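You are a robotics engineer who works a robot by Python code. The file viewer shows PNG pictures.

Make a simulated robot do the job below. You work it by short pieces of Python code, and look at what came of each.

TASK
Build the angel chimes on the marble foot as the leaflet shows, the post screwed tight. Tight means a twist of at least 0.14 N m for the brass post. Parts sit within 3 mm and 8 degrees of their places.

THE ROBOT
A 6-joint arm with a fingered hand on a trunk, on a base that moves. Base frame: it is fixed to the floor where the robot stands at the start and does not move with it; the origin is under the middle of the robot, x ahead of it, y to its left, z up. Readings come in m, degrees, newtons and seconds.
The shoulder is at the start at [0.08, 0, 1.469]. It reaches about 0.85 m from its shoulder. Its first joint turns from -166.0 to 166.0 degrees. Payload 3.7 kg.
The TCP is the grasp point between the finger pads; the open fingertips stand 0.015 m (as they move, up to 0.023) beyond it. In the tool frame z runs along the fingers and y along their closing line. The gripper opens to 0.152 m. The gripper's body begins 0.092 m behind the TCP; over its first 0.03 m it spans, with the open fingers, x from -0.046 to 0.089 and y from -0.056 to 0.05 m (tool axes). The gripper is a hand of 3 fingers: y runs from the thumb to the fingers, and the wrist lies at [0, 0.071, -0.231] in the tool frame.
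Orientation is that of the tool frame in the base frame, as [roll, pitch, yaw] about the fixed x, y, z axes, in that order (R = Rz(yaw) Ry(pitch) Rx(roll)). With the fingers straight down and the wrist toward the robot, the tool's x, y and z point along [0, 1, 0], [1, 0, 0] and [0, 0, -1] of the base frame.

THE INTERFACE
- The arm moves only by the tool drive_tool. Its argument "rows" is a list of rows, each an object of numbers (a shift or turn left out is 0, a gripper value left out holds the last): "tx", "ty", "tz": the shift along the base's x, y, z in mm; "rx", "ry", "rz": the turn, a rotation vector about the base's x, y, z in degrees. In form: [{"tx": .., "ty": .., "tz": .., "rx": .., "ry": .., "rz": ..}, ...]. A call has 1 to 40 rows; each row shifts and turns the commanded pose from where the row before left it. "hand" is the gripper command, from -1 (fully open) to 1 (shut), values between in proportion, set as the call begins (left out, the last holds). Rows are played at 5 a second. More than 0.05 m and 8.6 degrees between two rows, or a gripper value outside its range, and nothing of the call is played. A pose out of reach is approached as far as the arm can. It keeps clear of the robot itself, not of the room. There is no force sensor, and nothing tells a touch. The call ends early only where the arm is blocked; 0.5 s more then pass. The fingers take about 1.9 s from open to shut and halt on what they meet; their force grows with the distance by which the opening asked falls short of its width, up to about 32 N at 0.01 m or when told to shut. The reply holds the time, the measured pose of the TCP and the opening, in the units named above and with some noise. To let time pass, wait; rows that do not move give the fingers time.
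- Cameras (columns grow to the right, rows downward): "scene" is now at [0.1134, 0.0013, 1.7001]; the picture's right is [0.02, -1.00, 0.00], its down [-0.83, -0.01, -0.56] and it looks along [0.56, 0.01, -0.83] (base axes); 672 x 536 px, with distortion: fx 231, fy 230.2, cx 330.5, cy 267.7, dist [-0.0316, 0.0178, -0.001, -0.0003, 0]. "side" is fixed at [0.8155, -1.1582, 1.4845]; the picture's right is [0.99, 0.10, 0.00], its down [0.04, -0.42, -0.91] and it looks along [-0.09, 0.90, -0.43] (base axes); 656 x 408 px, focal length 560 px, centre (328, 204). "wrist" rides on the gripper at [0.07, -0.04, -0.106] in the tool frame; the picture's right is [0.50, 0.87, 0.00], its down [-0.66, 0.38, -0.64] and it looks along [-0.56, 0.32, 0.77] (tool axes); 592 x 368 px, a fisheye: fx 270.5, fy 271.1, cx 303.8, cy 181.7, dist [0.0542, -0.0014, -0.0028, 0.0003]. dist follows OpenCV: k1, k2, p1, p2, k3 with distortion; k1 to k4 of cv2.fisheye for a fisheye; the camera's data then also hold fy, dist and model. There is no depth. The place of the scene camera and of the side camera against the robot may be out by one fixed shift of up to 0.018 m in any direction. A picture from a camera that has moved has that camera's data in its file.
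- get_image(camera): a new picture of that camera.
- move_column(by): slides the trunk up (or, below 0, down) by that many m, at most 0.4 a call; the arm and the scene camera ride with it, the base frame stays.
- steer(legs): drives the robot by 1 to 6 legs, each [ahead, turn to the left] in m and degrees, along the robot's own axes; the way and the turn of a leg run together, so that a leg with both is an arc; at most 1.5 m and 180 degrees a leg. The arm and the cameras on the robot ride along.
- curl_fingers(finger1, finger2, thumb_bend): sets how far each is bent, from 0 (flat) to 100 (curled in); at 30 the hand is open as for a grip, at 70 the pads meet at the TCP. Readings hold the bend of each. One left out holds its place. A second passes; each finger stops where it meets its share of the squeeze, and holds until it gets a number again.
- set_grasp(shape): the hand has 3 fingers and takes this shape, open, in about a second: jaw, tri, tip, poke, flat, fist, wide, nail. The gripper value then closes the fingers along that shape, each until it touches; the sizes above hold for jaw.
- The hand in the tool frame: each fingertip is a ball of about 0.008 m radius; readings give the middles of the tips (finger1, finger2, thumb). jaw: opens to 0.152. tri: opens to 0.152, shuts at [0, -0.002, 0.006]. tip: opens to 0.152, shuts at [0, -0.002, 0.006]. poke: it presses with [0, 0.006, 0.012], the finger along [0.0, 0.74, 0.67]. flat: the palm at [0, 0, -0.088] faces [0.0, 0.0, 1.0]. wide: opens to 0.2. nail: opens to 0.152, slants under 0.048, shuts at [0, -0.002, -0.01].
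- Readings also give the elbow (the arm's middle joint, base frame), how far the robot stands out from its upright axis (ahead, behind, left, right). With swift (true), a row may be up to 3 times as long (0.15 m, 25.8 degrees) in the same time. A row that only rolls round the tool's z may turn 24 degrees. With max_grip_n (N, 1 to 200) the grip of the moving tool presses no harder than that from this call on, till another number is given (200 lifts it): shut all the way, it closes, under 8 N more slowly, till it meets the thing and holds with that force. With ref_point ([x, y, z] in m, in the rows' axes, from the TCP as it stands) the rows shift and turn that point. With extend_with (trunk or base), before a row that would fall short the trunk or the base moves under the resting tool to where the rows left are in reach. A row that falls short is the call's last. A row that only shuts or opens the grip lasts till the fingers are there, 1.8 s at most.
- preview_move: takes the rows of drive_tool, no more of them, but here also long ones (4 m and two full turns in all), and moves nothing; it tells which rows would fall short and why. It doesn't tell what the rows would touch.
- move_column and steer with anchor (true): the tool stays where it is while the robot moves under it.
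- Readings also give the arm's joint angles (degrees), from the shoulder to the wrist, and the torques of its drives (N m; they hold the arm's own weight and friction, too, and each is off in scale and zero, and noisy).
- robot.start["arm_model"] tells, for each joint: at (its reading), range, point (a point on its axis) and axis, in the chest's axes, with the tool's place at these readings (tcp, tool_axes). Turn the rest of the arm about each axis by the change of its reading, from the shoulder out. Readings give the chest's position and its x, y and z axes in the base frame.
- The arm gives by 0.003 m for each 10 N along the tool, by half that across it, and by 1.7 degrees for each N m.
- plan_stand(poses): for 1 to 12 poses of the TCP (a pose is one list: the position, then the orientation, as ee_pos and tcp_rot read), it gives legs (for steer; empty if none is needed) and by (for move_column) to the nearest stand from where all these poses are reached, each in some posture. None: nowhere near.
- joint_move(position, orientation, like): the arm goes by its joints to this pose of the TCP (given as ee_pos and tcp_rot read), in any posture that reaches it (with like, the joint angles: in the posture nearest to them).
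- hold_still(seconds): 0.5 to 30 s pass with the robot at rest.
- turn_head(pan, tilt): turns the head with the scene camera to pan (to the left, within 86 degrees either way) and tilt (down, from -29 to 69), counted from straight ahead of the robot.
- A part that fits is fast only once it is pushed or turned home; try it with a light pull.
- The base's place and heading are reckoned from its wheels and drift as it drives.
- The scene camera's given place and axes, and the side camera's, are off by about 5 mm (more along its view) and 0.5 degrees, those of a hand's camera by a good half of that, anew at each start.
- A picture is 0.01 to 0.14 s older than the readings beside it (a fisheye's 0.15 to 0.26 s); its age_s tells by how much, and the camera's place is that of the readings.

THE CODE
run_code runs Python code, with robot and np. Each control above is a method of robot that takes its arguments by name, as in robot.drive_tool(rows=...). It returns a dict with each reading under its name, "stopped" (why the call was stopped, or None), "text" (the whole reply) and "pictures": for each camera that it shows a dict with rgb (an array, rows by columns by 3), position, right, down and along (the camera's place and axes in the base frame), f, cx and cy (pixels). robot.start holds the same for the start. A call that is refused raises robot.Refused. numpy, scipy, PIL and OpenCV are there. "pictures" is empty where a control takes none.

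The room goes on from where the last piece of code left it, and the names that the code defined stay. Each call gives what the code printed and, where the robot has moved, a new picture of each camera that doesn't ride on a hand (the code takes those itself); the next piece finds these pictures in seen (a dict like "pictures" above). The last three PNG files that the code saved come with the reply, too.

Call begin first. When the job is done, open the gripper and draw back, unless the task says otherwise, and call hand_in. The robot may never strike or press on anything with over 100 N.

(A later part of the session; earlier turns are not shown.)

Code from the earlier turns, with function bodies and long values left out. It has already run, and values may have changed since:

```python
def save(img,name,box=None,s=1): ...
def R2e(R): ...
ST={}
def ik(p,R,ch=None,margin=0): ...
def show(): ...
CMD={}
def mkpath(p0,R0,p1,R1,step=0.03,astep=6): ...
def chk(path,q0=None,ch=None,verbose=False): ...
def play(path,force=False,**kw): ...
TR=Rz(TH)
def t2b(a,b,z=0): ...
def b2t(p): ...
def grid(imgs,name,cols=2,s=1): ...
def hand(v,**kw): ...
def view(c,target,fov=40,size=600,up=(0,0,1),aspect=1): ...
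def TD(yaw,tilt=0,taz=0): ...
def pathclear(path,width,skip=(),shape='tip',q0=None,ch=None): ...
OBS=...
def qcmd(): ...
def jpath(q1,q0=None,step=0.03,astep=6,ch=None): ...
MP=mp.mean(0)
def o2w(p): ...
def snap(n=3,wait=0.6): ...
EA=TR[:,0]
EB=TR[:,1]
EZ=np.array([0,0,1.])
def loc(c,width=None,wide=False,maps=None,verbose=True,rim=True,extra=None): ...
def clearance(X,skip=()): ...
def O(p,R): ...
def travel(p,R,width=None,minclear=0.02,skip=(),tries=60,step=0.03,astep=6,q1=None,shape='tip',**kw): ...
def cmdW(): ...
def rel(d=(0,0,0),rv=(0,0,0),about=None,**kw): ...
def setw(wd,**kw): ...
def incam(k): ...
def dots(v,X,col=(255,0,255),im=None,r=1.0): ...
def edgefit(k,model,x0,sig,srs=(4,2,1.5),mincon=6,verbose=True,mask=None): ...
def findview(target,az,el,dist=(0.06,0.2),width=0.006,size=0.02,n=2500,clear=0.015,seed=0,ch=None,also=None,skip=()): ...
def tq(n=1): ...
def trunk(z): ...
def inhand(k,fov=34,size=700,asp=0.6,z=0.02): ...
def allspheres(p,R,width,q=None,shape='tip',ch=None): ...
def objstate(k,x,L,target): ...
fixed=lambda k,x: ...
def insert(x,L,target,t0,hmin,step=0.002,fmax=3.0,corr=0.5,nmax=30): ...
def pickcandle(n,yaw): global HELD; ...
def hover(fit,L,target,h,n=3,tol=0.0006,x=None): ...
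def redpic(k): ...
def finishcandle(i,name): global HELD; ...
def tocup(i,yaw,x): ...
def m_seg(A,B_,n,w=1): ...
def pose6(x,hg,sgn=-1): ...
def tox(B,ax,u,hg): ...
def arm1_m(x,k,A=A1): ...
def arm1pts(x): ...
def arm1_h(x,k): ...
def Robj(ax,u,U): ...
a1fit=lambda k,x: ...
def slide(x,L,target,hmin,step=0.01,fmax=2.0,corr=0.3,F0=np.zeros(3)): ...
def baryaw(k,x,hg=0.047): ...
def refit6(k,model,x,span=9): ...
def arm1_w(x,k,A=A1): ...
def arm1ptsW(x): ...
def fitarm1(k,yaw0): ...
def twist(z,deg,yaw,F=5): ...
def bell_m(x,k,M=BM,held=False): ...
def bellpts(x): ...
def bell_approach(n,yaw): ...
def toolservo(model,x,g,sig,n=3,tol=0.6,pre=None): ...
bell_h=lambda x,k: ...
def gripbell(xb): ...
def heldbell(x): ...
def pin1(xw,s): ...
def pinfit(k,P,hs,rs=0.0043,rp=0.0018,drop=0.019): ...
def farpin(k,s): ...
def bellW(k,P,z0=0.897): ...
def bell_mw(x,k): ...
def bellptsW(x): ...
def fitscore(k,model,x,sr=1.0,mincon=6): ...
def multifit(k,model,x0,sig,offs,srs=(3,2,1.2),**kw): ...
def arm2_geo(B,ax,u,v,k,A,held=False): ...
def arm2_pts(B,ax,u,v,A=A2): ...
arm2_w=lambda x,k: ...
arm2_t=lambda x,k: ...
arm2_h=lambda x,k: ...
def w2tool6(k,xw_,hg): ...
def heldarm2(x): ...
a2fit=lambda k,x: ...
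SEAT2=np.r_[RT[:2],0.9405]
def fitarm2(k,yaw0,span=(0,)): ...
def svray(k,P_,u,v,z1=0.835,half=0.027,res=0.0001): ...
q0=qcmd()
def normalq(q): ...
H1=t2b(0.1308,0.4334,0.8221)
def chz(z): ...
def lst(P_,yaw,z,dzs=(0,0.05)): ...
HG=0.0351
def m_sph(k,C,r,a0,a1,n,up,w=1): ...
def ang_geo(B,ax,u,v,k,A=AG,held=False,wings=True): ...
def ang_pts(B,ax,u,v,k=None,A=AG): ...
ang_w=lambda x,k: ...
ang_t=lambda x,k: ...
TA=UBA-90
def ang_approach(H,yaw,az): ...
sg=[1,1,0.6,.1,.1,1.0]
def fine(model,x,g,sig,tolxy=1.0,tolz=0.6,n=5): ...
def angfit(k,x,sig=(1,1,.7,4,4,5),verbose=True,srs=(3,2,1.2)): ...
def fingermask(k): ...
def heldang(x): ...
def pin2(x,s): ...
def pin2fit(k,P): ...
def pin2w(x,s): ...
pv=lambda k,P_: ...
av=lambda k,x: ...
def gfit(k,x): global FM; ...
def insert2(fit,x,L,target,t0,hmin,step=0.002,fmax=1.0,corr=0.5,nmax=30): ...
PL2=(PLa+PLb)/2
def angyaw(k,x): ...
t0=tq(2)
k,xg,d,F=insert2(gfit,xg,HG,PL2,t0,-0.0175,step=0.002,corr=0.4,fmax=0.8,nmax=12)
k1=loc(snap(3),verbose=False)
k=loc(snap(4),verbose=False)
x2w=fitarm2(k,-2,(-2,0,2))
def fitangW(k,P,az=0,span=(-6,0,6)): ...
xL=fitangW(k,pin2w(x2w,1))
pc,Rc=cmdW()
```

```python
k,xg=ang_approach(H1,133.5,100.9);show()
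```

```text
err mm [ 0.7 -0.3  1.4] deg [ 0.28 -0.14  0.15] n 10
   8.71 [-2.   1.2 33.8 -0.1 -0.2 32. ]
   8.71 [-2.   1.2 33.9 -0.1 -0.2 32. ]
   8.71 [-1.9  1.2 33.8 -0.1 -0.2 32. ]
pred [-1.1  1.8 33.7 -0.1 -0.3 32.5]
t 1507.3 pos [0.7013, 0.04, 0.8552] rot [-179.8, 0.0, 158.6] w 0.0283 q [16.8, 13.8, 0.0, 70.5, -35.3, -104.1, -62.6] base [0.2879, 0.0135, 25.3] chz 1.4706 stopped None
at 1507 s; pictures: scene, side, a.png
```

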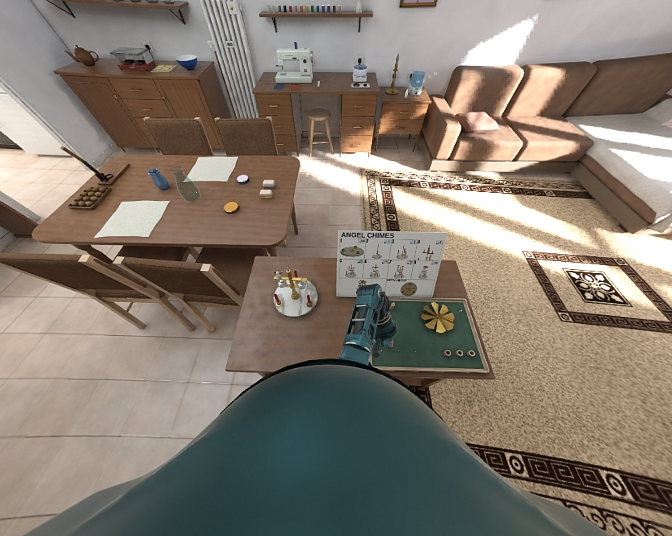

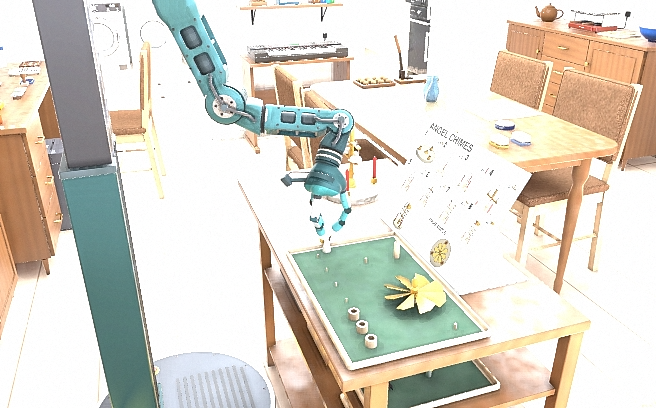

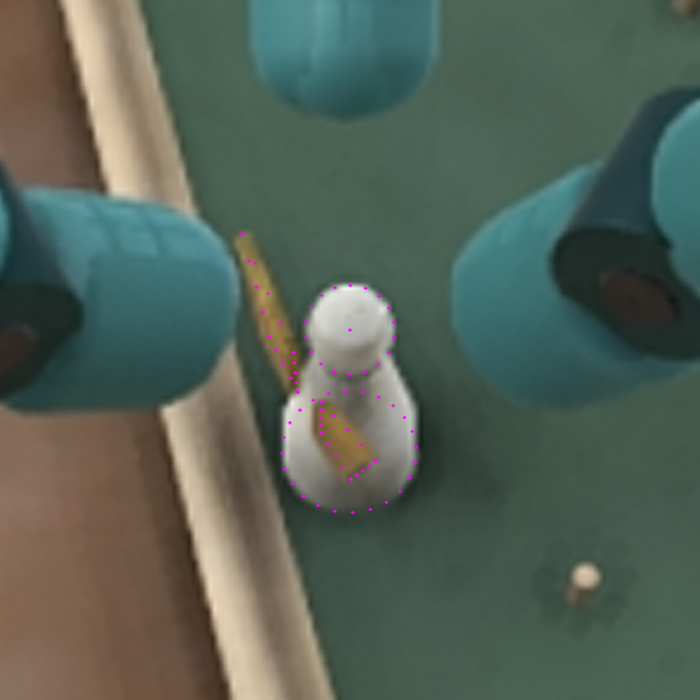

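```python
LASTK=[k];gH=[-0.4,1.4]
k,xg=toolservo(ang_t,xg,gH+[19],sg,n=1)
k,xg=toolservo(ang_t,xg,gH+[11],sg,n=1)
k,xg=toolservo(ang_t,xg,gH+[6.2],sg,n=1)
k,xg=fine(ang_t,xg,gH+[5.9],sg)
save(dots(inhand(k,30,650,1,0.015),ang_pts(*pose6(xg,HG),incam(k))),'a.png');print(xg.round(1))
```

```text
in tool [ 0.3  0.7 19.  -0.2 -0.2 31.9] predicted [-0.4  1.2 19.2] z world 822.2
  in tool [-0.8  0.6  8.6 -0.1 -0.1 32.1] predicted [-0.4 -0.9  8.8] z world 822.4
  in tool [-1.   2.2  6.9 -0.2 -0.1 32.1] predicted [-1.1  3.3  7.2] z world 822.8
  in tool [-0.   1.2  6.3 -0.2 -0.1 32.2] predicted [-0.7  0.7  5.9]
[-0.   1.2  6.3 -0.2 -0.1 32.2]
at 1512 s; pictures: scene, side, a.png
```

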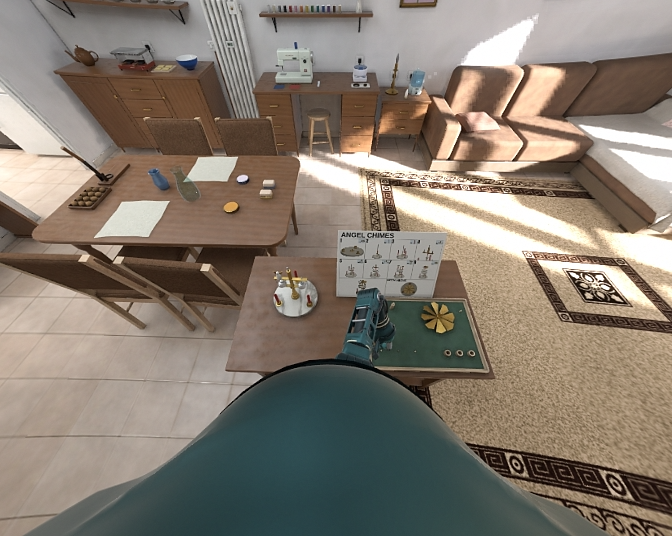

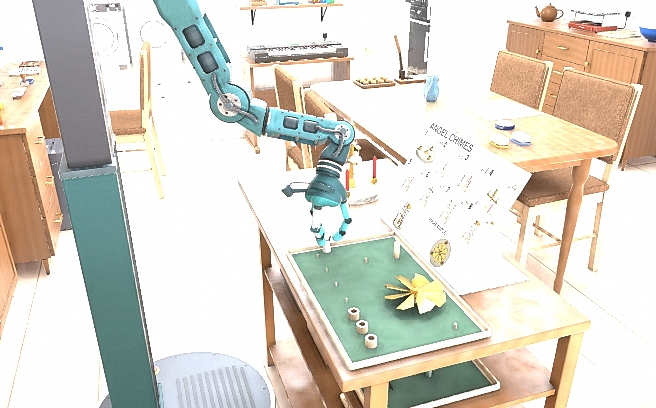

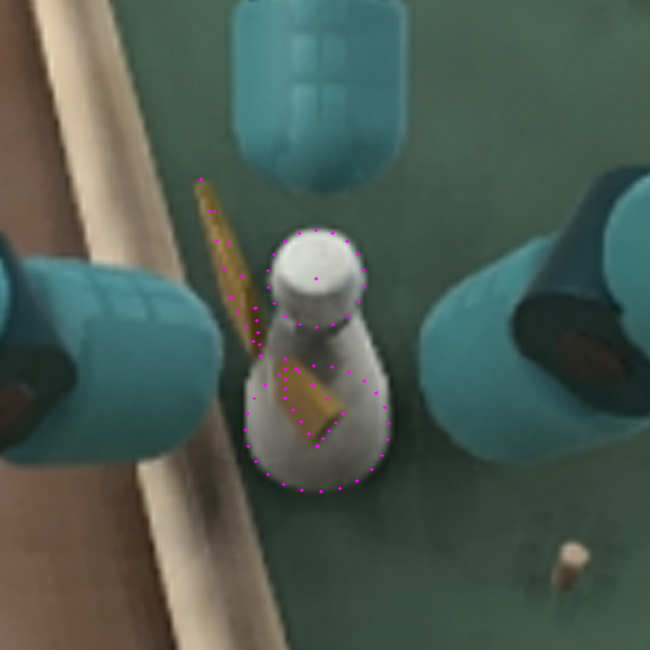

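```python
setw(0.019);hand(1,max_grip_n=4);print(ST['fingertips'],ST['gripper_width'])
kb=snap(4);FM=fingermask(kb);xa=angfit(kb,xg)
rel(EZ*0.004,step=0.002);kc=snap(4);FM=fingermask(kc);xa2=angfit(kc,xa);print(ST['fingertips'],ST['gripper_width'])
grid([dots(inhand(k_,26,650,1,0.015),ang_pts(*pose6(x_,HG),incam(k_))) for k_,x_ in((kb,xa),(kc,xa2))],'a.png')
```

```text
[[0.0105, 0.0063, 0.006], [-0.0101, 0.0065, 0.005], [-0.0004, -0.0124, 0.0063]] 0.0058
edgefit 43 / 66 med px 0.10 [ 0.2   1.01  6.52 -0.53  0.44 33.45] sd [0.28 0.2  0.51 0.26 0.25 0.35]
edgefit 43 / 66 med px 0.10 [ 0.18  1.07  6.58 -0.88  0.55 33.43] sd [0.28 0.2  0.5  0.26 0.25 0.35]
[[0.0105, 0.0063, 0.006], [-0.0101, 0.0065, 0.005], [-0.0004, -0.0124, 0.0063]] 0.0064
at 1516 s; pictures: scene, side, a.png
```

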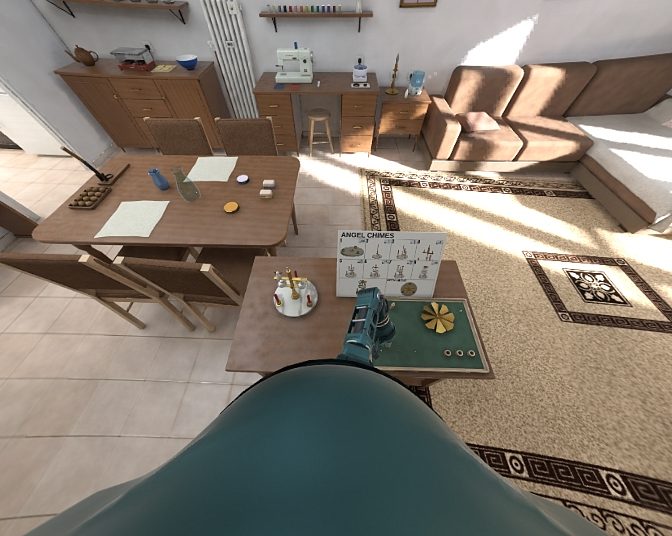

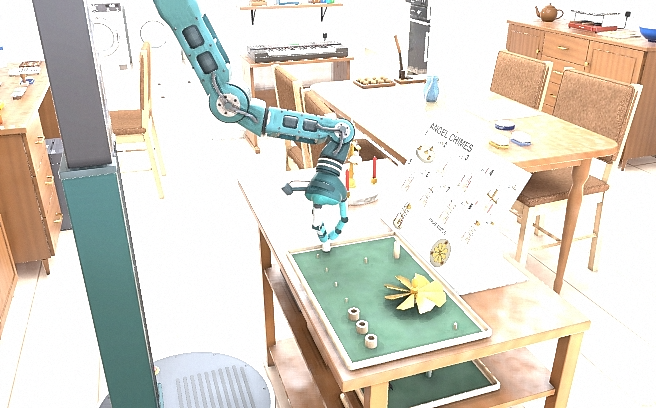

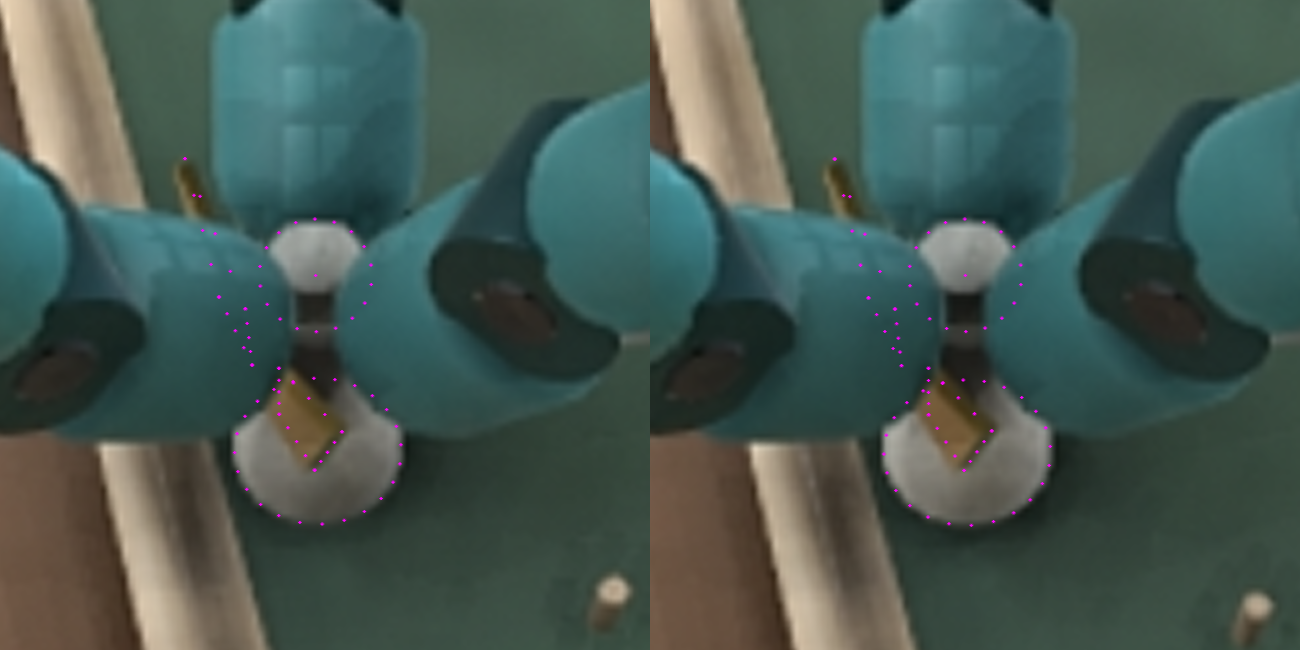

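```python
rel(-EZ*0.004,step=0.002)
setw(0.022)
k=loc(snap(4),rim=False,verbose=False);LASTK=[k];xg=edgefit(incam(k),ang_t,np.r_[xa2[:3],-0.2,-0.1,xa2[5]],[1,1,.6,.1,.1,2],srs=(3,2,1.2))
k,xg=fine(ang_t,xg,gH+[5.3],sg,tolxy=0.9,tolz=0.4,n=7)
save(dots(inhand(k,30,650,1,0.015),ang_pts(*pose6(xg,HG),incam(k))),'a.png');print(xg.round(1))
```

```text
edgefit 66 / 66 med px 0.17 [ 0.05  1.    6.91 -0.21 -0.07 32.62] sd [0.19 0.12 0.35 0.09 0.09 0.3 ]
  in tool [ 0.   1.   6.1 -0.2 -0.  32.6] predicted [0.4 1.6 6.4]
  in tool [ 0.2  0.9  5.  -0.2 -0.  32.5] predicted [0.2 0.7 5. ]
[ 0.2  0.9  5.  -0.2 -0.  32.5]
at 1520 s; pictures: scene, side, a.png
```

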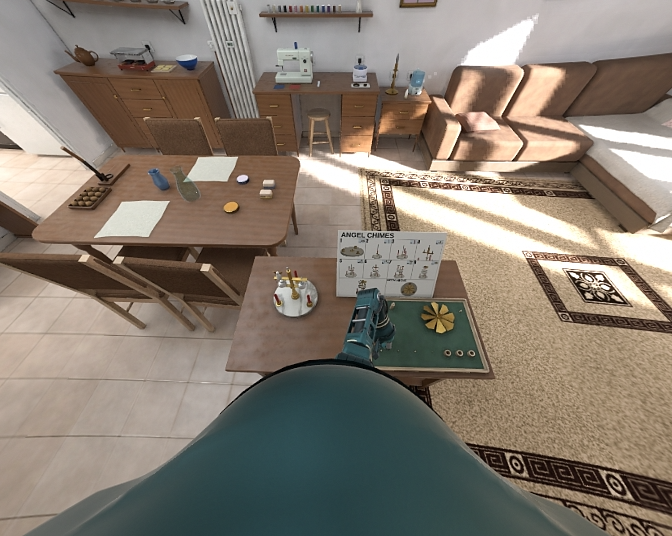

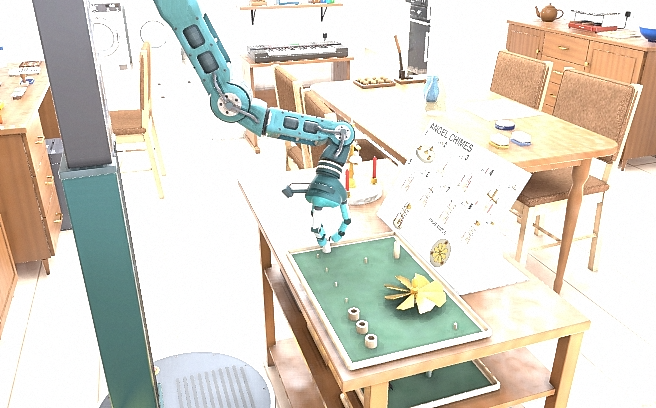

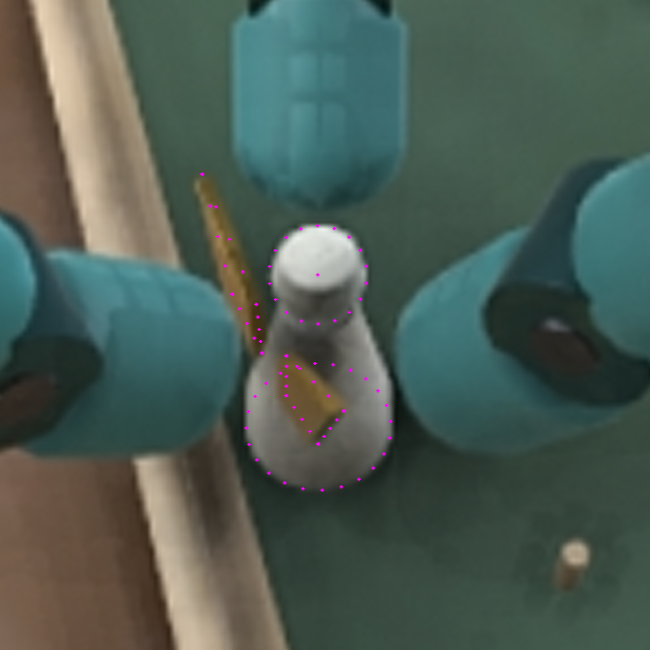

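```python
setw(0.018);hand(1,max_grip_n=4);print(ST['fingertips'],ST['gripper_width'])
kb=snap(4);FM=fingermask(kb);xa=angfit(kb,xg)
rel(EZ*0.004,step=0.002);rel(EZ*0.04,step=0.01);kc=snap(4);FM=fingermask(kc);xg=angfit(kc,xa);print(ST['fingertips'],ST['gripper_width'])
grid([dots(inhand(k_,26,650,1,0.015),ang_pts(*pose6(x_,HG),incam(k_))) for k_,x_ in((kb,xa),(kc,xg))],'a.png')
OBS.pop('ang1');HELD=heldang(xg);HEAD0=xg[:3].copy()
PR=pin2(x2w,-1);print(b2t(PR))
B,ax,u,v=pose6(xg,HG);Rg=Robj(ax,u,EA);print(R2e(TR.T@Rg))
for h in(0.04,0.02,0.003,-0.008,-0.0154):
    po,Ro=O(PR+EZ*h-Rg@B,Rg);so=[q.round(0) for q in ik(po,Ro,None,1) if q[3]>10 and q[5]<0]
    print(h,so,clearance(allspheres(po,Ro,0.007,so[0]),('p2R','barB')) if so else '',clearance(allspheres(po,Ro,0.022,so[0]),('p2R','barB')) if so else '')
```

```text
[[0.0096, 0.0057, 0.0069], [-0.0098, 0.0061, 0.0068], [0.0002, -0.012, 0.006]] 0.0064
edgefit 39 / 66 med px 0.16 [-0.04  0.53  4.89 -0.87  1.19 28.66] sd [0.31 0.2  0.61 0.27 0.26 0.39]
edgefit 40 / 66 med px 0.13 [-0.08  0.61  4.86 -1.16  1.41 28.67] sd [0.31 0.2  0.61 0.26 0.26 0.37]
[[0.0096, 0.0057, 0.0069], [-0.0098, 0.0061, 0.0068], [0.0002, -0.012, 0.006]] 0.0066
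[0.3218 0.7183 0.959 ]
[178.5881   1.1576  28.6643]
0.04 [array([  -8.,   47.,    0.,   52.,   38., -111.,   80.])] (np.float64(0.024341699560301085), 'post') (np.float64(0.019967586100817825), 'post')
0.02 [array([  -8.,   47.,    0.,   48.,   37., -107.,   77.])] (np.float64(0.015288699083722001), 'post') (np.float64(0.012962825755332752), 'post')
0.003 [array([  -8.,   48.,    0.,   43.,   37., -104.,   75.])] (np.float64(0.009647201162876647), 'post') (np.float64(0.00909376804926025), 'post')
-0.008 [array([  -8.,   48.,    0.,   39.,   36., -102.,   73.])] (np.float64(0.007975867789340967), 'post') (np.float64(0.00753355183278134), 'tubeB')
-0.0154 [array([  -8.,   49.,    0.,   36.,   36., -100.,   71.])] (np.float64(0.006761370357901916), 'tubeB') (np.float64(0.005969724153289613), 'tubeB')
at 1525 s; pictures: scene, side, a.png
```

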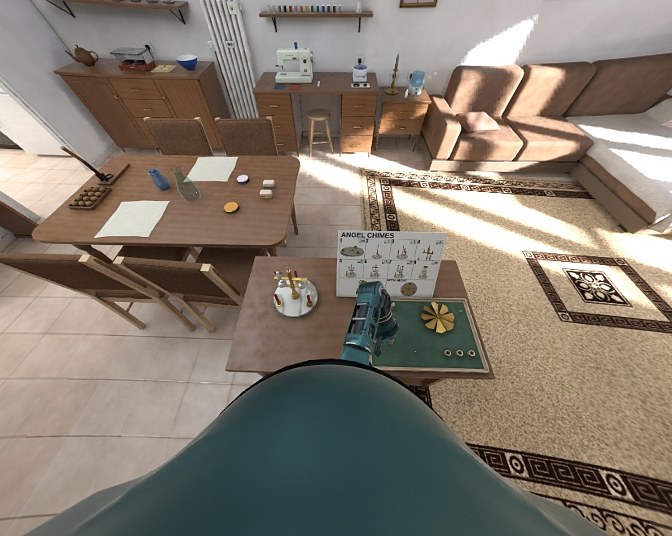

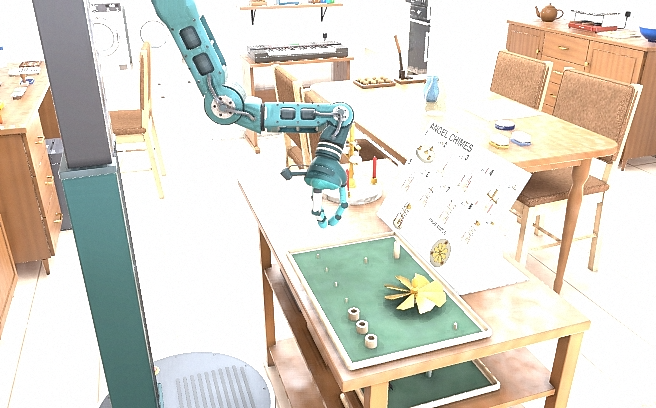

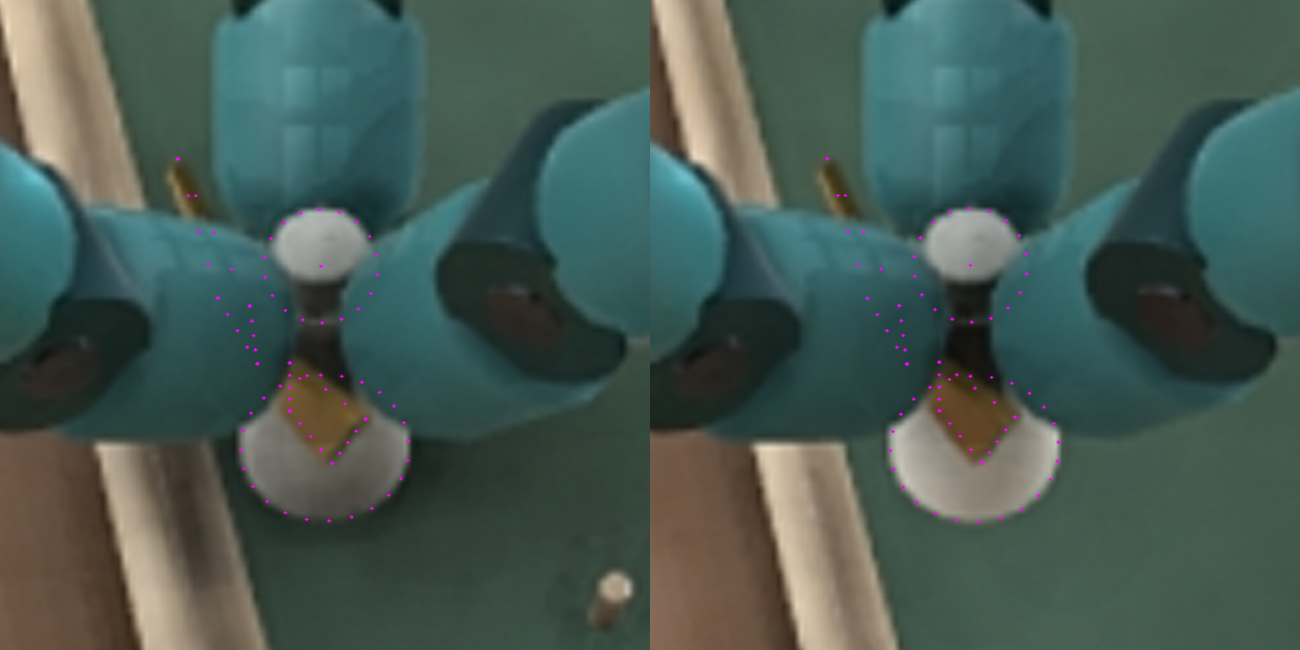

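```python
pw=PR+EZ*0.025-EB*0.06-EA*0.02-Rg@B
q2=[q for q in ik(*O(pw,Rg),None,1) if q[3]>10 and q[5]<0 and abs(q[0])<90];print(q2)
q0=qcmd();qm=(q0+q2[0])/2;qm[5]=-112
for mod in([0,0,0,0,0,0,0],[3,-4,0,0,0,0,0],[5,-6,0,-2,0,0,0],[5,-4,0,4,0,0,0]):
    qq=qm+mod;path=jpath(qq,q0,0.02,4)+jpath(q2[0],qq,0.02,4);P_=np.array([b2t(o2w(p)) for p,_ in path]);tl=[np.degrees(np.arccos(-R_[2,2])) for _,R_ in path]
    print(mod,len(path),chk(path)[:2],pathclear(path,0.007),'tilt %.0f'%max(tl));print(P_[::6].round(3).tolist())
```

```text
[]
Traceback (most recent call last):
  File "code176", line 3, in <module>
    q0=qcmd();qm=(q0+q2[0])/2;qm[5]=-112
                     ~~^^^
IndexError: list index out of range
at 1525 s; pictures: none, as the robot has not moved
```

```python
for (da,db,dz) in[(0,-0.06,0.02),(0,-0.05,0.02),(0.01,-0.06,0.02),(0,-0.06,0.01),(0,-0.07,0.0),(0,-0.05,0.03)]:
    pw=PR+EZ*dz+EB*db+EA*da-Rg@B;so=[q for q in ik(*O(pw,Rg),None,0) if q[3]>10 and q[5]<0 and abs(q[0])<90]
    print((da,db,dz),[q.round(0) for q in so],clearance(allspheres(*O(pw,Rg),0.007,so[0])) if so else '')
```

```text
(0, -0.06, 0.02) [array([  -1.,   46.,    0.,   51.,   36., -112.,   73.])] (np.float64(0.047902401232991706), 'barB')
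(0, -0.05, 0.02) [array([  -3.,   46.,    0.,   50.,   37., -112.,   74.])] (np.float64(0.04187143719860154), 'barB')
(0.01, -0.06, 0.02) [array([  -1.,   49.,    0.,   44.,   36., -110.,   71.])] (np.float64(0.04794341055595344), 'barB')
(0, -0.06, 0.01) [array([  -1.,   46.,    0.,   48.,   36., -111.,   71.])] (np.float64(0.04079171931003436), 'barB')
(0, -0.07, 0.0) [array([  -0.,   46.,    0.,   46.,   35., -109.,   69.])] (np.float64(0.043526970165942425), 'barB')
(0, -0.05, 0.03) [array([  -3.,   46.,    0.,   53.,   37., -113.,   75.])] (np.float64(0.05051448544605663), 'barB')
at 1525 s; pictures: none, as the robot has not moved
```

```python
pw=PR+EZ*0.018-EB*0.06-Rg@B
q2=[q for q in ik(*O(pw,Rg),None,1) if q[3]>10 and q[5]<0 and abs(q[0])<90]
q0=qcmd();qm=(q0+q2[0])/2;qm[5]=-112;cands=[]
for mod in([0,0,0,0,0,0,0],[3,-4,0,0,0,0,0],[0,-6,0,-2,0,0,0],[0,-4,0,6,0,0,0]):
    qq=qm+mod;path=jpath(qq,q0,0.02,4)+jpath(q2[0],qq,0.02,4);P_=np.array([b2t(o2w(p)) for p,_ in path]);tl=[np.degrees(np.arccos(-R_[2,2])) for _,R_ in path]
    print(mod,len(path),chk(path)[:2],pathclear(path,0.007),'tilt %.0f'%max(tl));print(P_[::6].round(3).tolist());cands.append(path)
```

```text
[0, 0, 0, 0, 0, 0, 0] 31 (True, 'margin 3 maxstep 5') (0.0354, 'tray', 0) tilt 20
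[[0.143, 0.436, 0.874], [0.215, 0.465, 0.887], [0.269, 0.497, 0.908], [0.307, 0.536, 0.935], [0.328, 0.591, 0.971], [0.321, 0.659, 1.017]]
[3, -4, 0, 0, 0, 0, 0] 31 (True, 'margin 3 maxstep 5') (0.0338, 'tray', 1) tilt 17
[[0.14, 0.435, 0.872], [0.196, 0.461, 0.875], [0.235, 0.486, 0.885], [0.271, 0.519, 0.907], [0.312, 0.58, 0.956], [0.321, 0.659, 1.017]]
[0, -6, 0, -2, 0, 0, 0] 34 (True, 'margin 3 maxstep 4') (0.0288, 'tray', 4) tilt 13
[[0.139, 0.437, 0.871], [0.186, 0.472, 0.866], [0.215, 0.506, 0.867], [0.244, 0.54, 0.883], [0.291, 0.578, 0.93], [0.317, 0.629, 0.985]]
[0, -4, 0, 6, 0, 0, 0] 34 (True, 'margin 3 maxstep 4') (0.0353, 'tray', 0) tilt 22
[[0.142, 0.436, 0.874], [0.21, 0.466, 0.886], [0.26, 0.498, 0.906], [0.296, 0.534, 0.93], [0.321, 0.577, 0.958], [0.326, 0.629, 0.994]]
at 1525 s; pictures: none, as the robot has not moved
```

```python
play(cands[1]);k=loc(snap(3));xg=gfit(k,xg);print(xg.round(1));objstate(k,xg,HG,PR)
ph=PR+EZ*0.028-Rg@B
path=mkpath(CMD['p'],CMD['R'],*O(ph,Rg),0.01);ok=chk(path);cl=pathclear(path,0.007);print(ok,cl)
assert ok[0] and cl[0]>0.01
play(path)
k=loc(snap(4));xg=gfit(k,xg);print(xg.round(1));objstate(k,xg,HG,PR);x2w=fitarm2(k,-2,(-3,0,3));show()
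PRa=pin2fit(k,pin2w(x2w,-1));print(b2t(pin2w(x2w,-1)),b2t(PRa))
grid([dots(view(k,SEAT2-EB*0.02,50,900,EZ),arm2_pts(*pose6(x2w,0,1))),np.r_[pv(k,PRa),av(k,xg)]],'a.png')
```

```text
loc 23 26 med 0.27 corr [ 0.   0.8 -0.6  1.8 -1.8 -3.1] sd [0.2 0.1 0.1 0.5 0.6 0.5]
[-0.1  1.2  4.8 -0.9 -0.1 28.2]
  bottom-target mm [  0.6 -55.3  16.6] tilt [-0.29  1.27]
(True, 'margin 3 maxstep 1', array([  -7.8211,   47.0529,    0.    ,   49.6819,   37.7533, -108.9347,   78.504 ])) (0.0186, 'post', 6)
loc 25 33 med 0.38 corr [-0.6  0.7 -0.6  0.6 -0.8 -3.6] sd [0.2 0.2 0.2 0.6 0.6 0.5]
[-0.3  1.2  4.8 -1.3  0.3 28.6]
  bottom-target mm [ 0.5  3.  27.9] tilt [-0.62  0.69]
   5.90 [739.7 414.5 941.3   0.2   0.1 112.3]
   5.87 [739.7 414.5 941.2   0.2   0.1 112.1]
   5.38 [739.3 414.2 941.    0.5   0.1 110.7]
arm2 offset [ 0.6 -0.6  0.8] tilt [0.2 0.1] yaw -2.1
t 1534.5 pos [0.7544, 0.3791, 1.0276] rot [178.8, 1.1, 54.0] w 0.0085 q [-7.9, 47.3, 0.0, 49.1, 37.9, -108.7, 78.4] base [0.2879, 0.0135, 25.3] chz 1.4706 stopped None
  pin corr [-0.41 -0.53  0.  ]
[0.3222 0.7178 0.959 ] [0.3218 0.7172 0.959 ]
at 1534 s; pictures: scene, side, a.png
```

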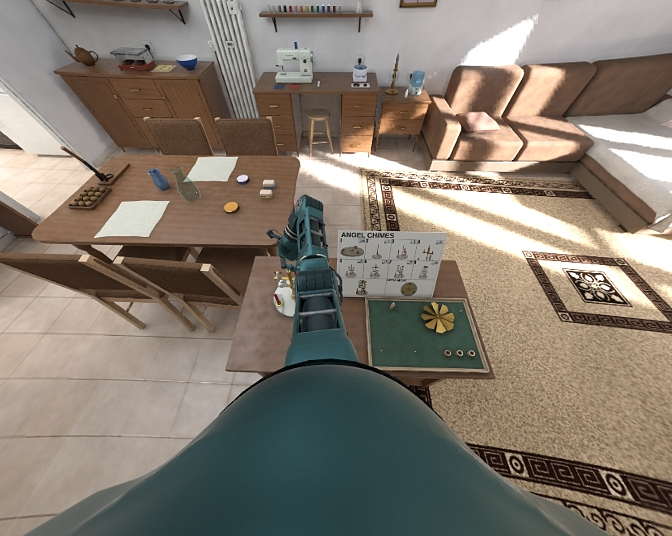

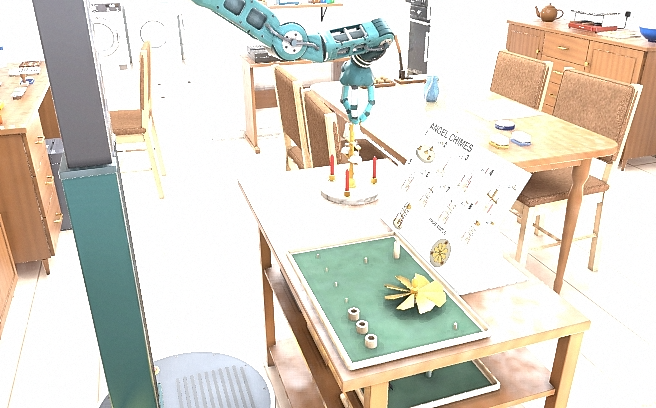

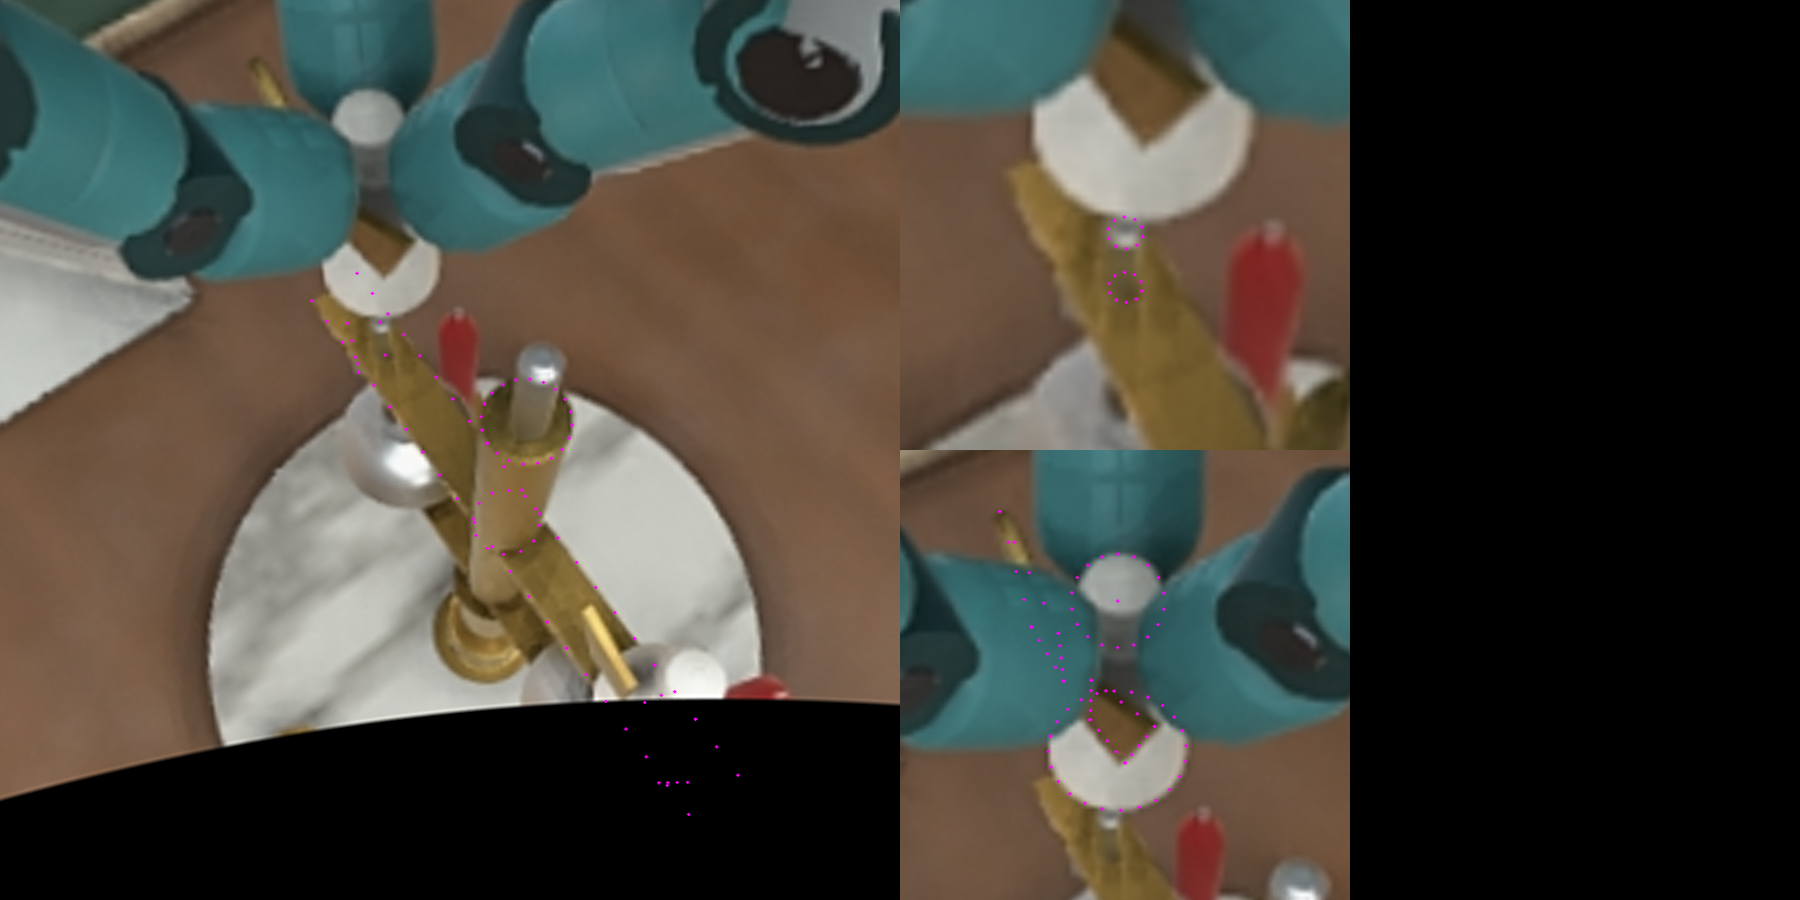

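```python
PR2=t2b(0.3220,0.7175,0.959);HEAD0=np.array([-0.2,1.1,4.8])
Bw=k['pt']+k['Rt']@pose6(xg,HG)[0];rel(PR2+EZ*0.012-Bw,step=0.006)
k,xg,Bw,aw=hover(gfit,HG,PR2,0.003,x=xg,tol=0.0005,n=5)
t0=tq(2)
k,xg,d,F=insert2(gfit,xg,HG,PR2,t0,-0.006,step=0.0015,corr=0.4,fmax=0.8)
save(dots(inhand(k,40,700,1,0.03),ang_pts(*pose6(xg,HG),incam(k))),'a.png');print('angel yaw',angyaw(k,xg))
```

```text
bottom-target mm [-0.  -0.6 13. ] tilt [0.18 0.22]
  bottom-target mm [ 1.4 -0.1  2. ] tilt [-0.45 -0.1 ]
  bottom-target mm [ 0.4 -1.2  2.9] tilt [-0.52  1.48]
  bottom-target mm [ 0.9 -0.1  2.8] tilt [-0.82  1.72]
  bottom-target mm [0.8 0.8 2.4] tilt [-2.05  0.44]
  bottom-target mm [-0.3  0.7  3.5] tilt [-1.47  0.93]
  at [ 0.5 -0.1  3.6] F [ 0.1  0.1 -0.2] x [-0.1  1.4  4.8 -2.7 -2.  28.7] tilt [-2.9  2. ]
  at [ 0.2 -0.2  1.5] F [ 0.  -0.  -0.1] x [-0.1  1.4  4.8 -2.6 -2.1 28.8] tilt [-2.9  2.2]
  at [-0.9  0.6  0.7] F [-0.1  0.  -0.1] x [-0.1  1.5  4.8 -2.6 -0.7 28.8] tilt [-2.2  0.9]
  at [-0.7  0.3 -0.9] F [-0.   0.  -0.2] x [-0.1  1.5  4.9 -1.4 -0.7 28.8] tilt [-1.1  1.5]
  at [-0.2  0.3 -3.3] F [ 0.   0.1 -0.3] x [-0.3  1.3  4.8 -1.4 -0.8 29.1] tilt [-1.2  1.6]
  at [-0.   0.4 -4.4] F [-0.  -0.  -0.2] x [-0.3  1.3  4.8 -1.3 -0.8 29.3] tilt [-1.1  1.7]
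  at [-0.2  0.2 -4.6] F [ 0.1 -0.  -0.1] x [-0.2  1.3  4.8 -1.6  0.1 29. ] tilt [-0.9  0.7]
  at [-0.2  0.1 -7.1] F [-0.  -0.1 -0.2] x [-0.2  1.3  4.8 -1.7  0.  29.1] tilt [-1.1  0.7]
angel yaw -0.6390579026413208
at 1554 s; pictures: scene, side, a.png
```

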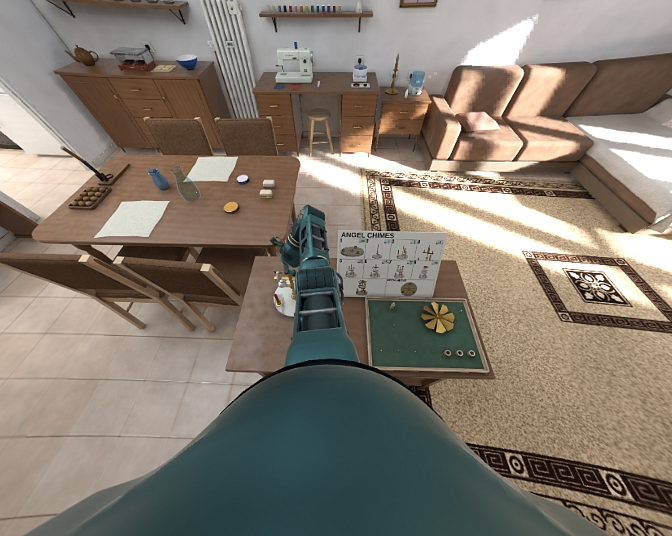

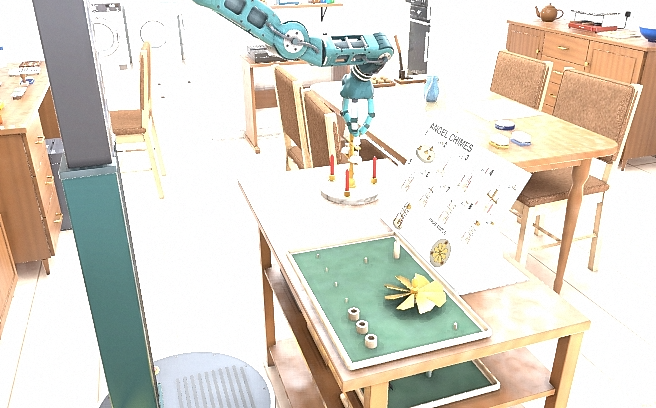

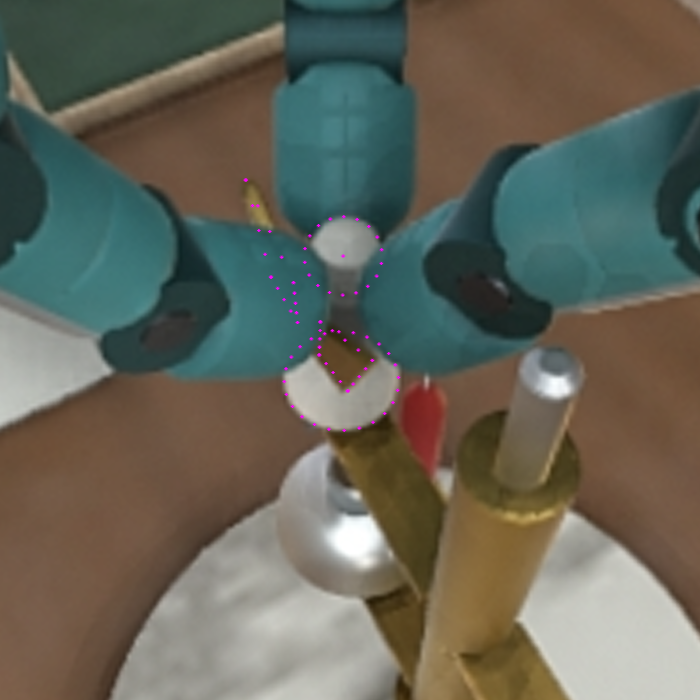

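```python
PR3=t2b(0.3226,0.7176,0.959)
t0=tq(2)
k,xg,d,F=insert2(gfit,xg,HG,PR3,t0,-0.0175,step=0.002,corr=0.4,fmax=0.8,nmax=12)
print('angel yaw',angyaw(k,xg))
assert d[2]<-0.0138
setw(0.019);HELD=np.zeros((0,4))
k1=loc(snap(3),verbose=False)
rel(EZ*0.012,step=0.003);rel(EZ*0.03,step=0.006)
k=loc(snap(4),verbose=False);x2w=fitarm2(k,-2,(-2,0,2))
xR=fitangW(k,pin2w(x2w,-1))
grid([inhand(k1,40,650,1,0.03)['rgb'],dots(view(k,PR2,40,650,EZ),np.r_[ang_pts(*pose6(xR,HG,1),k),arm2_pts(*pose6(x2w,0,1))])],'a.png');show()
```

```text
at [-0.8  0.1 -7. ] F [-0.   0.1  0.1] x [-0.3  1.3  4.8 -1.6  0.  29.2] tilt [-1.   0.7]
  at [ -0.7   0.1 -10.2] F [-0.1 -0.  -0. ] x [-0.1  1.3  4.8 -1.7 -0.1 28.7] tilt [-1.1  0.9]
  at [ -0.9  -0.2 -12.8] F [-0.1 -0.   0. ] x [-0.2  1.2  4.8 -1.8  0.7 28.9] tilt [-0.8  0.1]
  at [ -0.3  -0.2 -13.9] F [-0.   0.2 -1.4] x [-0.3  1.4  4.8 -2.3  2.  29.1] tilt [-0.7 -1.3]
angel yaw -0.6694869433026106
   6.12 [739.3 414.9 940.    0.   -0.7 111.2]
   6.00 [739.2 414.9 940.1   0.1  -0.6 111. ]
   5.89 [739.8 415.3 940.1  -0.5  -1.  113.1]
arm2 offset [ 0.3  0.  -0.5] tilt [ 0.  -0.7] yaw -3.2
   9.30 [755.6 373.  978.4   0.1  -0.9  23.4]
   9.30 [755.6 373.  978.4   0.1  -0.9  23.5]
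   9.25 [755.5 372.9 978.3  -0.1  -1.   22.5]
angel base [321.2 717.9 943.3] tilt [ 0.1 -0.9] yaw -1.0
t 1566.1 pos [0.7537, 0.3762, 1.0271] rot [178.8, 1.1, 54.0] w 0.0182 q [-7.5, 46.9, 0.0, 50.0, 37.9, -109.3, 78.3] base [0.2879, 0.0136, 25.3] chz 1.4706 stopped None
at 1566 s; pictures: scene, side, a.png
```

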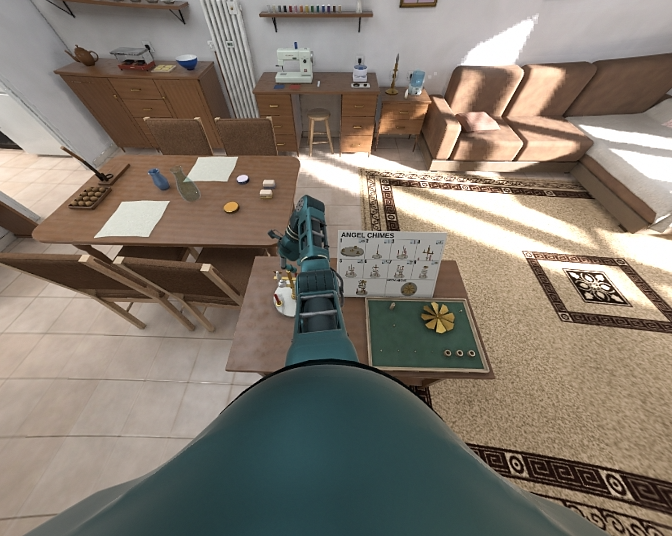

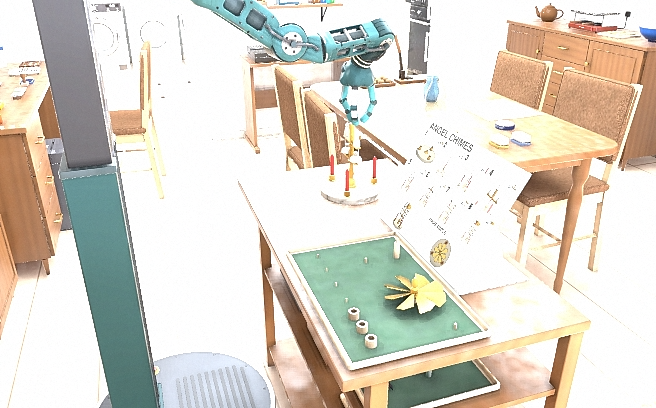

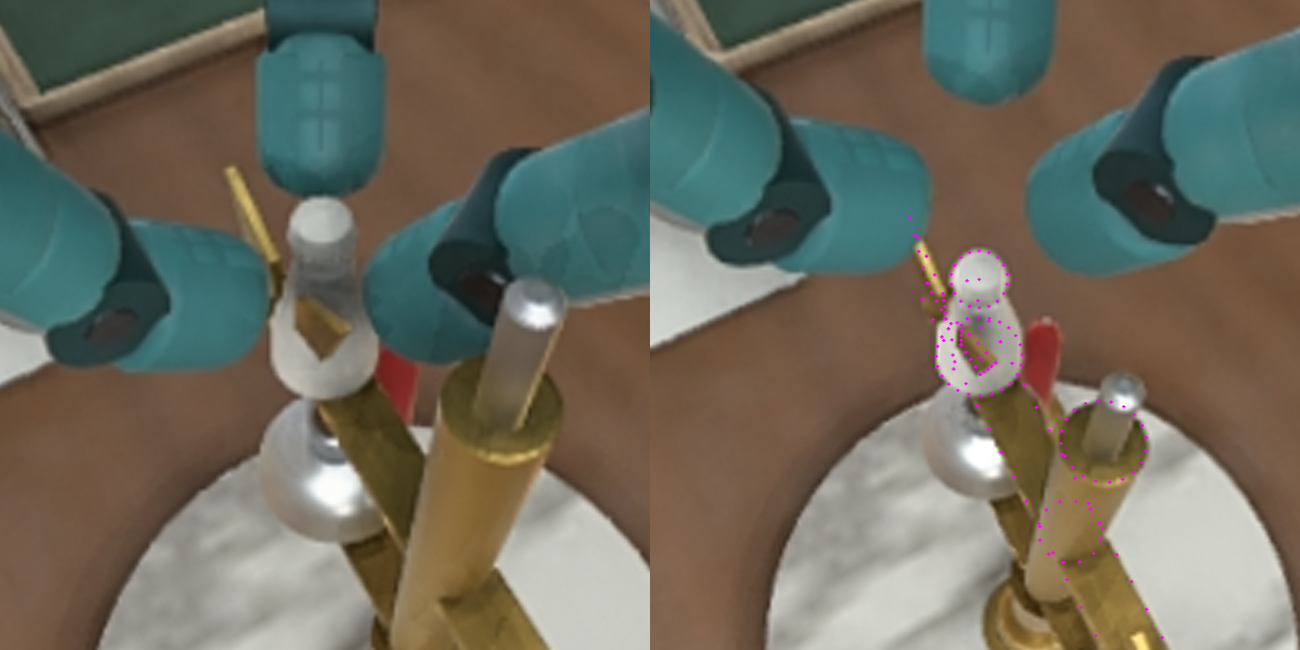

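```python
OBS['angR']=('c',0.3212,0.7179,0.0105,0.943,0.985);OBS['angRw']=('b',np.array([0.3274,0.7179,0.972]),np.array([0.0015,0.0185,0.01]))
pc,Rc=cmdW();p1=pc-EB*0.06-EZ*0.008
path=mkpath(CMD['p'],CMD['R'],*O(p1,Rc),0.01);ok=chk(path);cl=pathclear(path,0.019);print(ok,cl)
assert ok[0] and cl[0]>0.012
play(path)
q0=qcmd();qa=np.array([10.,30,0,66,0,-112,5]);qb=[q for q in ik(*O(t2b(0.2,0.5,0.99),TD(-160)),None,3) if normalq(q)][0]
path=jpath(qa,q0,0.025,5)+jpath(qb,qa,0.025,5);ok=chk(path);cl=pathclear(path,0.019);print(ok,cl,len(path))
assert ok[0] and cl[0]>0.025
play(path);show()
```

```text
(True, 'margin 2 maxstep 1', array([  -1.0489,   45.4322,    0.    ,   51.404 ,   36.518 , -113.0865,   72.8337])) (0.0255, 'angR', 2)
(True, 'margin 2 maxstep 6', array([   3.8292,   11.1178,    0.    ,  103.8227,  -36.1797,  -95.1757, -123.4542])) (0.0435, 'angRw', 0) 43
t 1577.4 pos [0.7377, 0.1294, 0.9885] rot [-180.0, 0.0, -135.1] w 0.0192 q [3.8, 11.2, 0.0, 103.4, -36.4, -95.0, -123.1] base [0.2879, 0.0136, 25.3] chz 1.4706 stopped None
at 1577 s; pictures: scene, side
```

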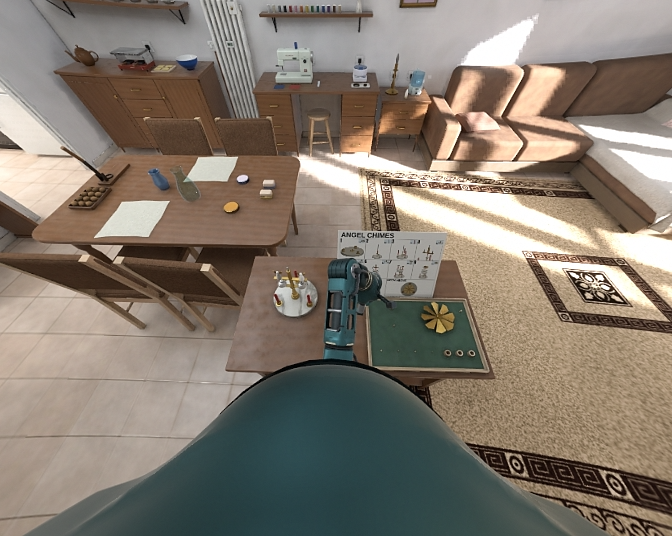

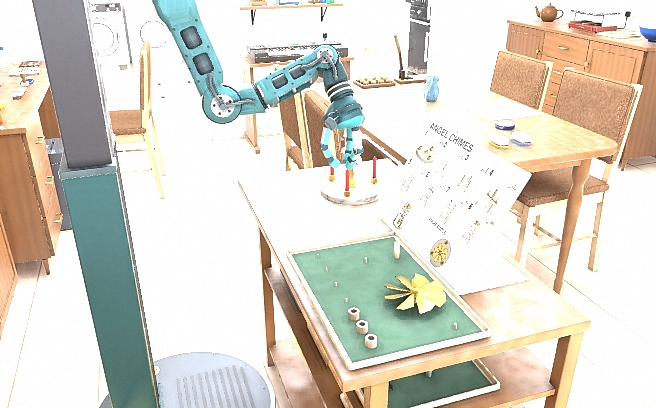

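```python
vs=[o for o in findview(SEAT2-EZ*0.012,(82,98),(5,30),dist=(0.14,0.22),width=0.019,size=0.055,n=5000,clear=0.03) if normalq(o[4])]
print(len(vs))
for o in vs[:6]: print(round(o[1],3),b2t(o[2]),o[4].round(0),b2t(o[2]+o[3]@MP))
```

```text
244
0.188 [0.4239 0.6885 0.9563] [ -4.  44.   0.  37. -13. -58. -87.] [0.3441 0.5888 0.9991]
0.192 [0.4262 0.6859 0.963 ] [ -6.  41.   0.  45. -17. -60. -86.] [0.3447 0.5884 1.0078]
0.196 [0.419  0.6788 0.9675] [ -6.  40.   0.  49. -19. -66. -83.] [0.3324 0.5876 1.0159]
0.2 [0.4155 0.6885 0.9924] [ -4.  28.   0.  68. -10. -56. -94.] [0.3365 0.5811 1.0122]
0.2 [0.4259 0.6877 0.9824] [ -3.  35.   0.  57.  -9. -57. -94.] [0.3486 0.5808 1.0094]
0.202 [0.4179 0.6885 0.9928] [  -2.   26.    0.   68.   -5.  -46. -100.] [0.3452 0.5754 1.0011]
at 1577 s; pictures: none, as the robot has not moved
```

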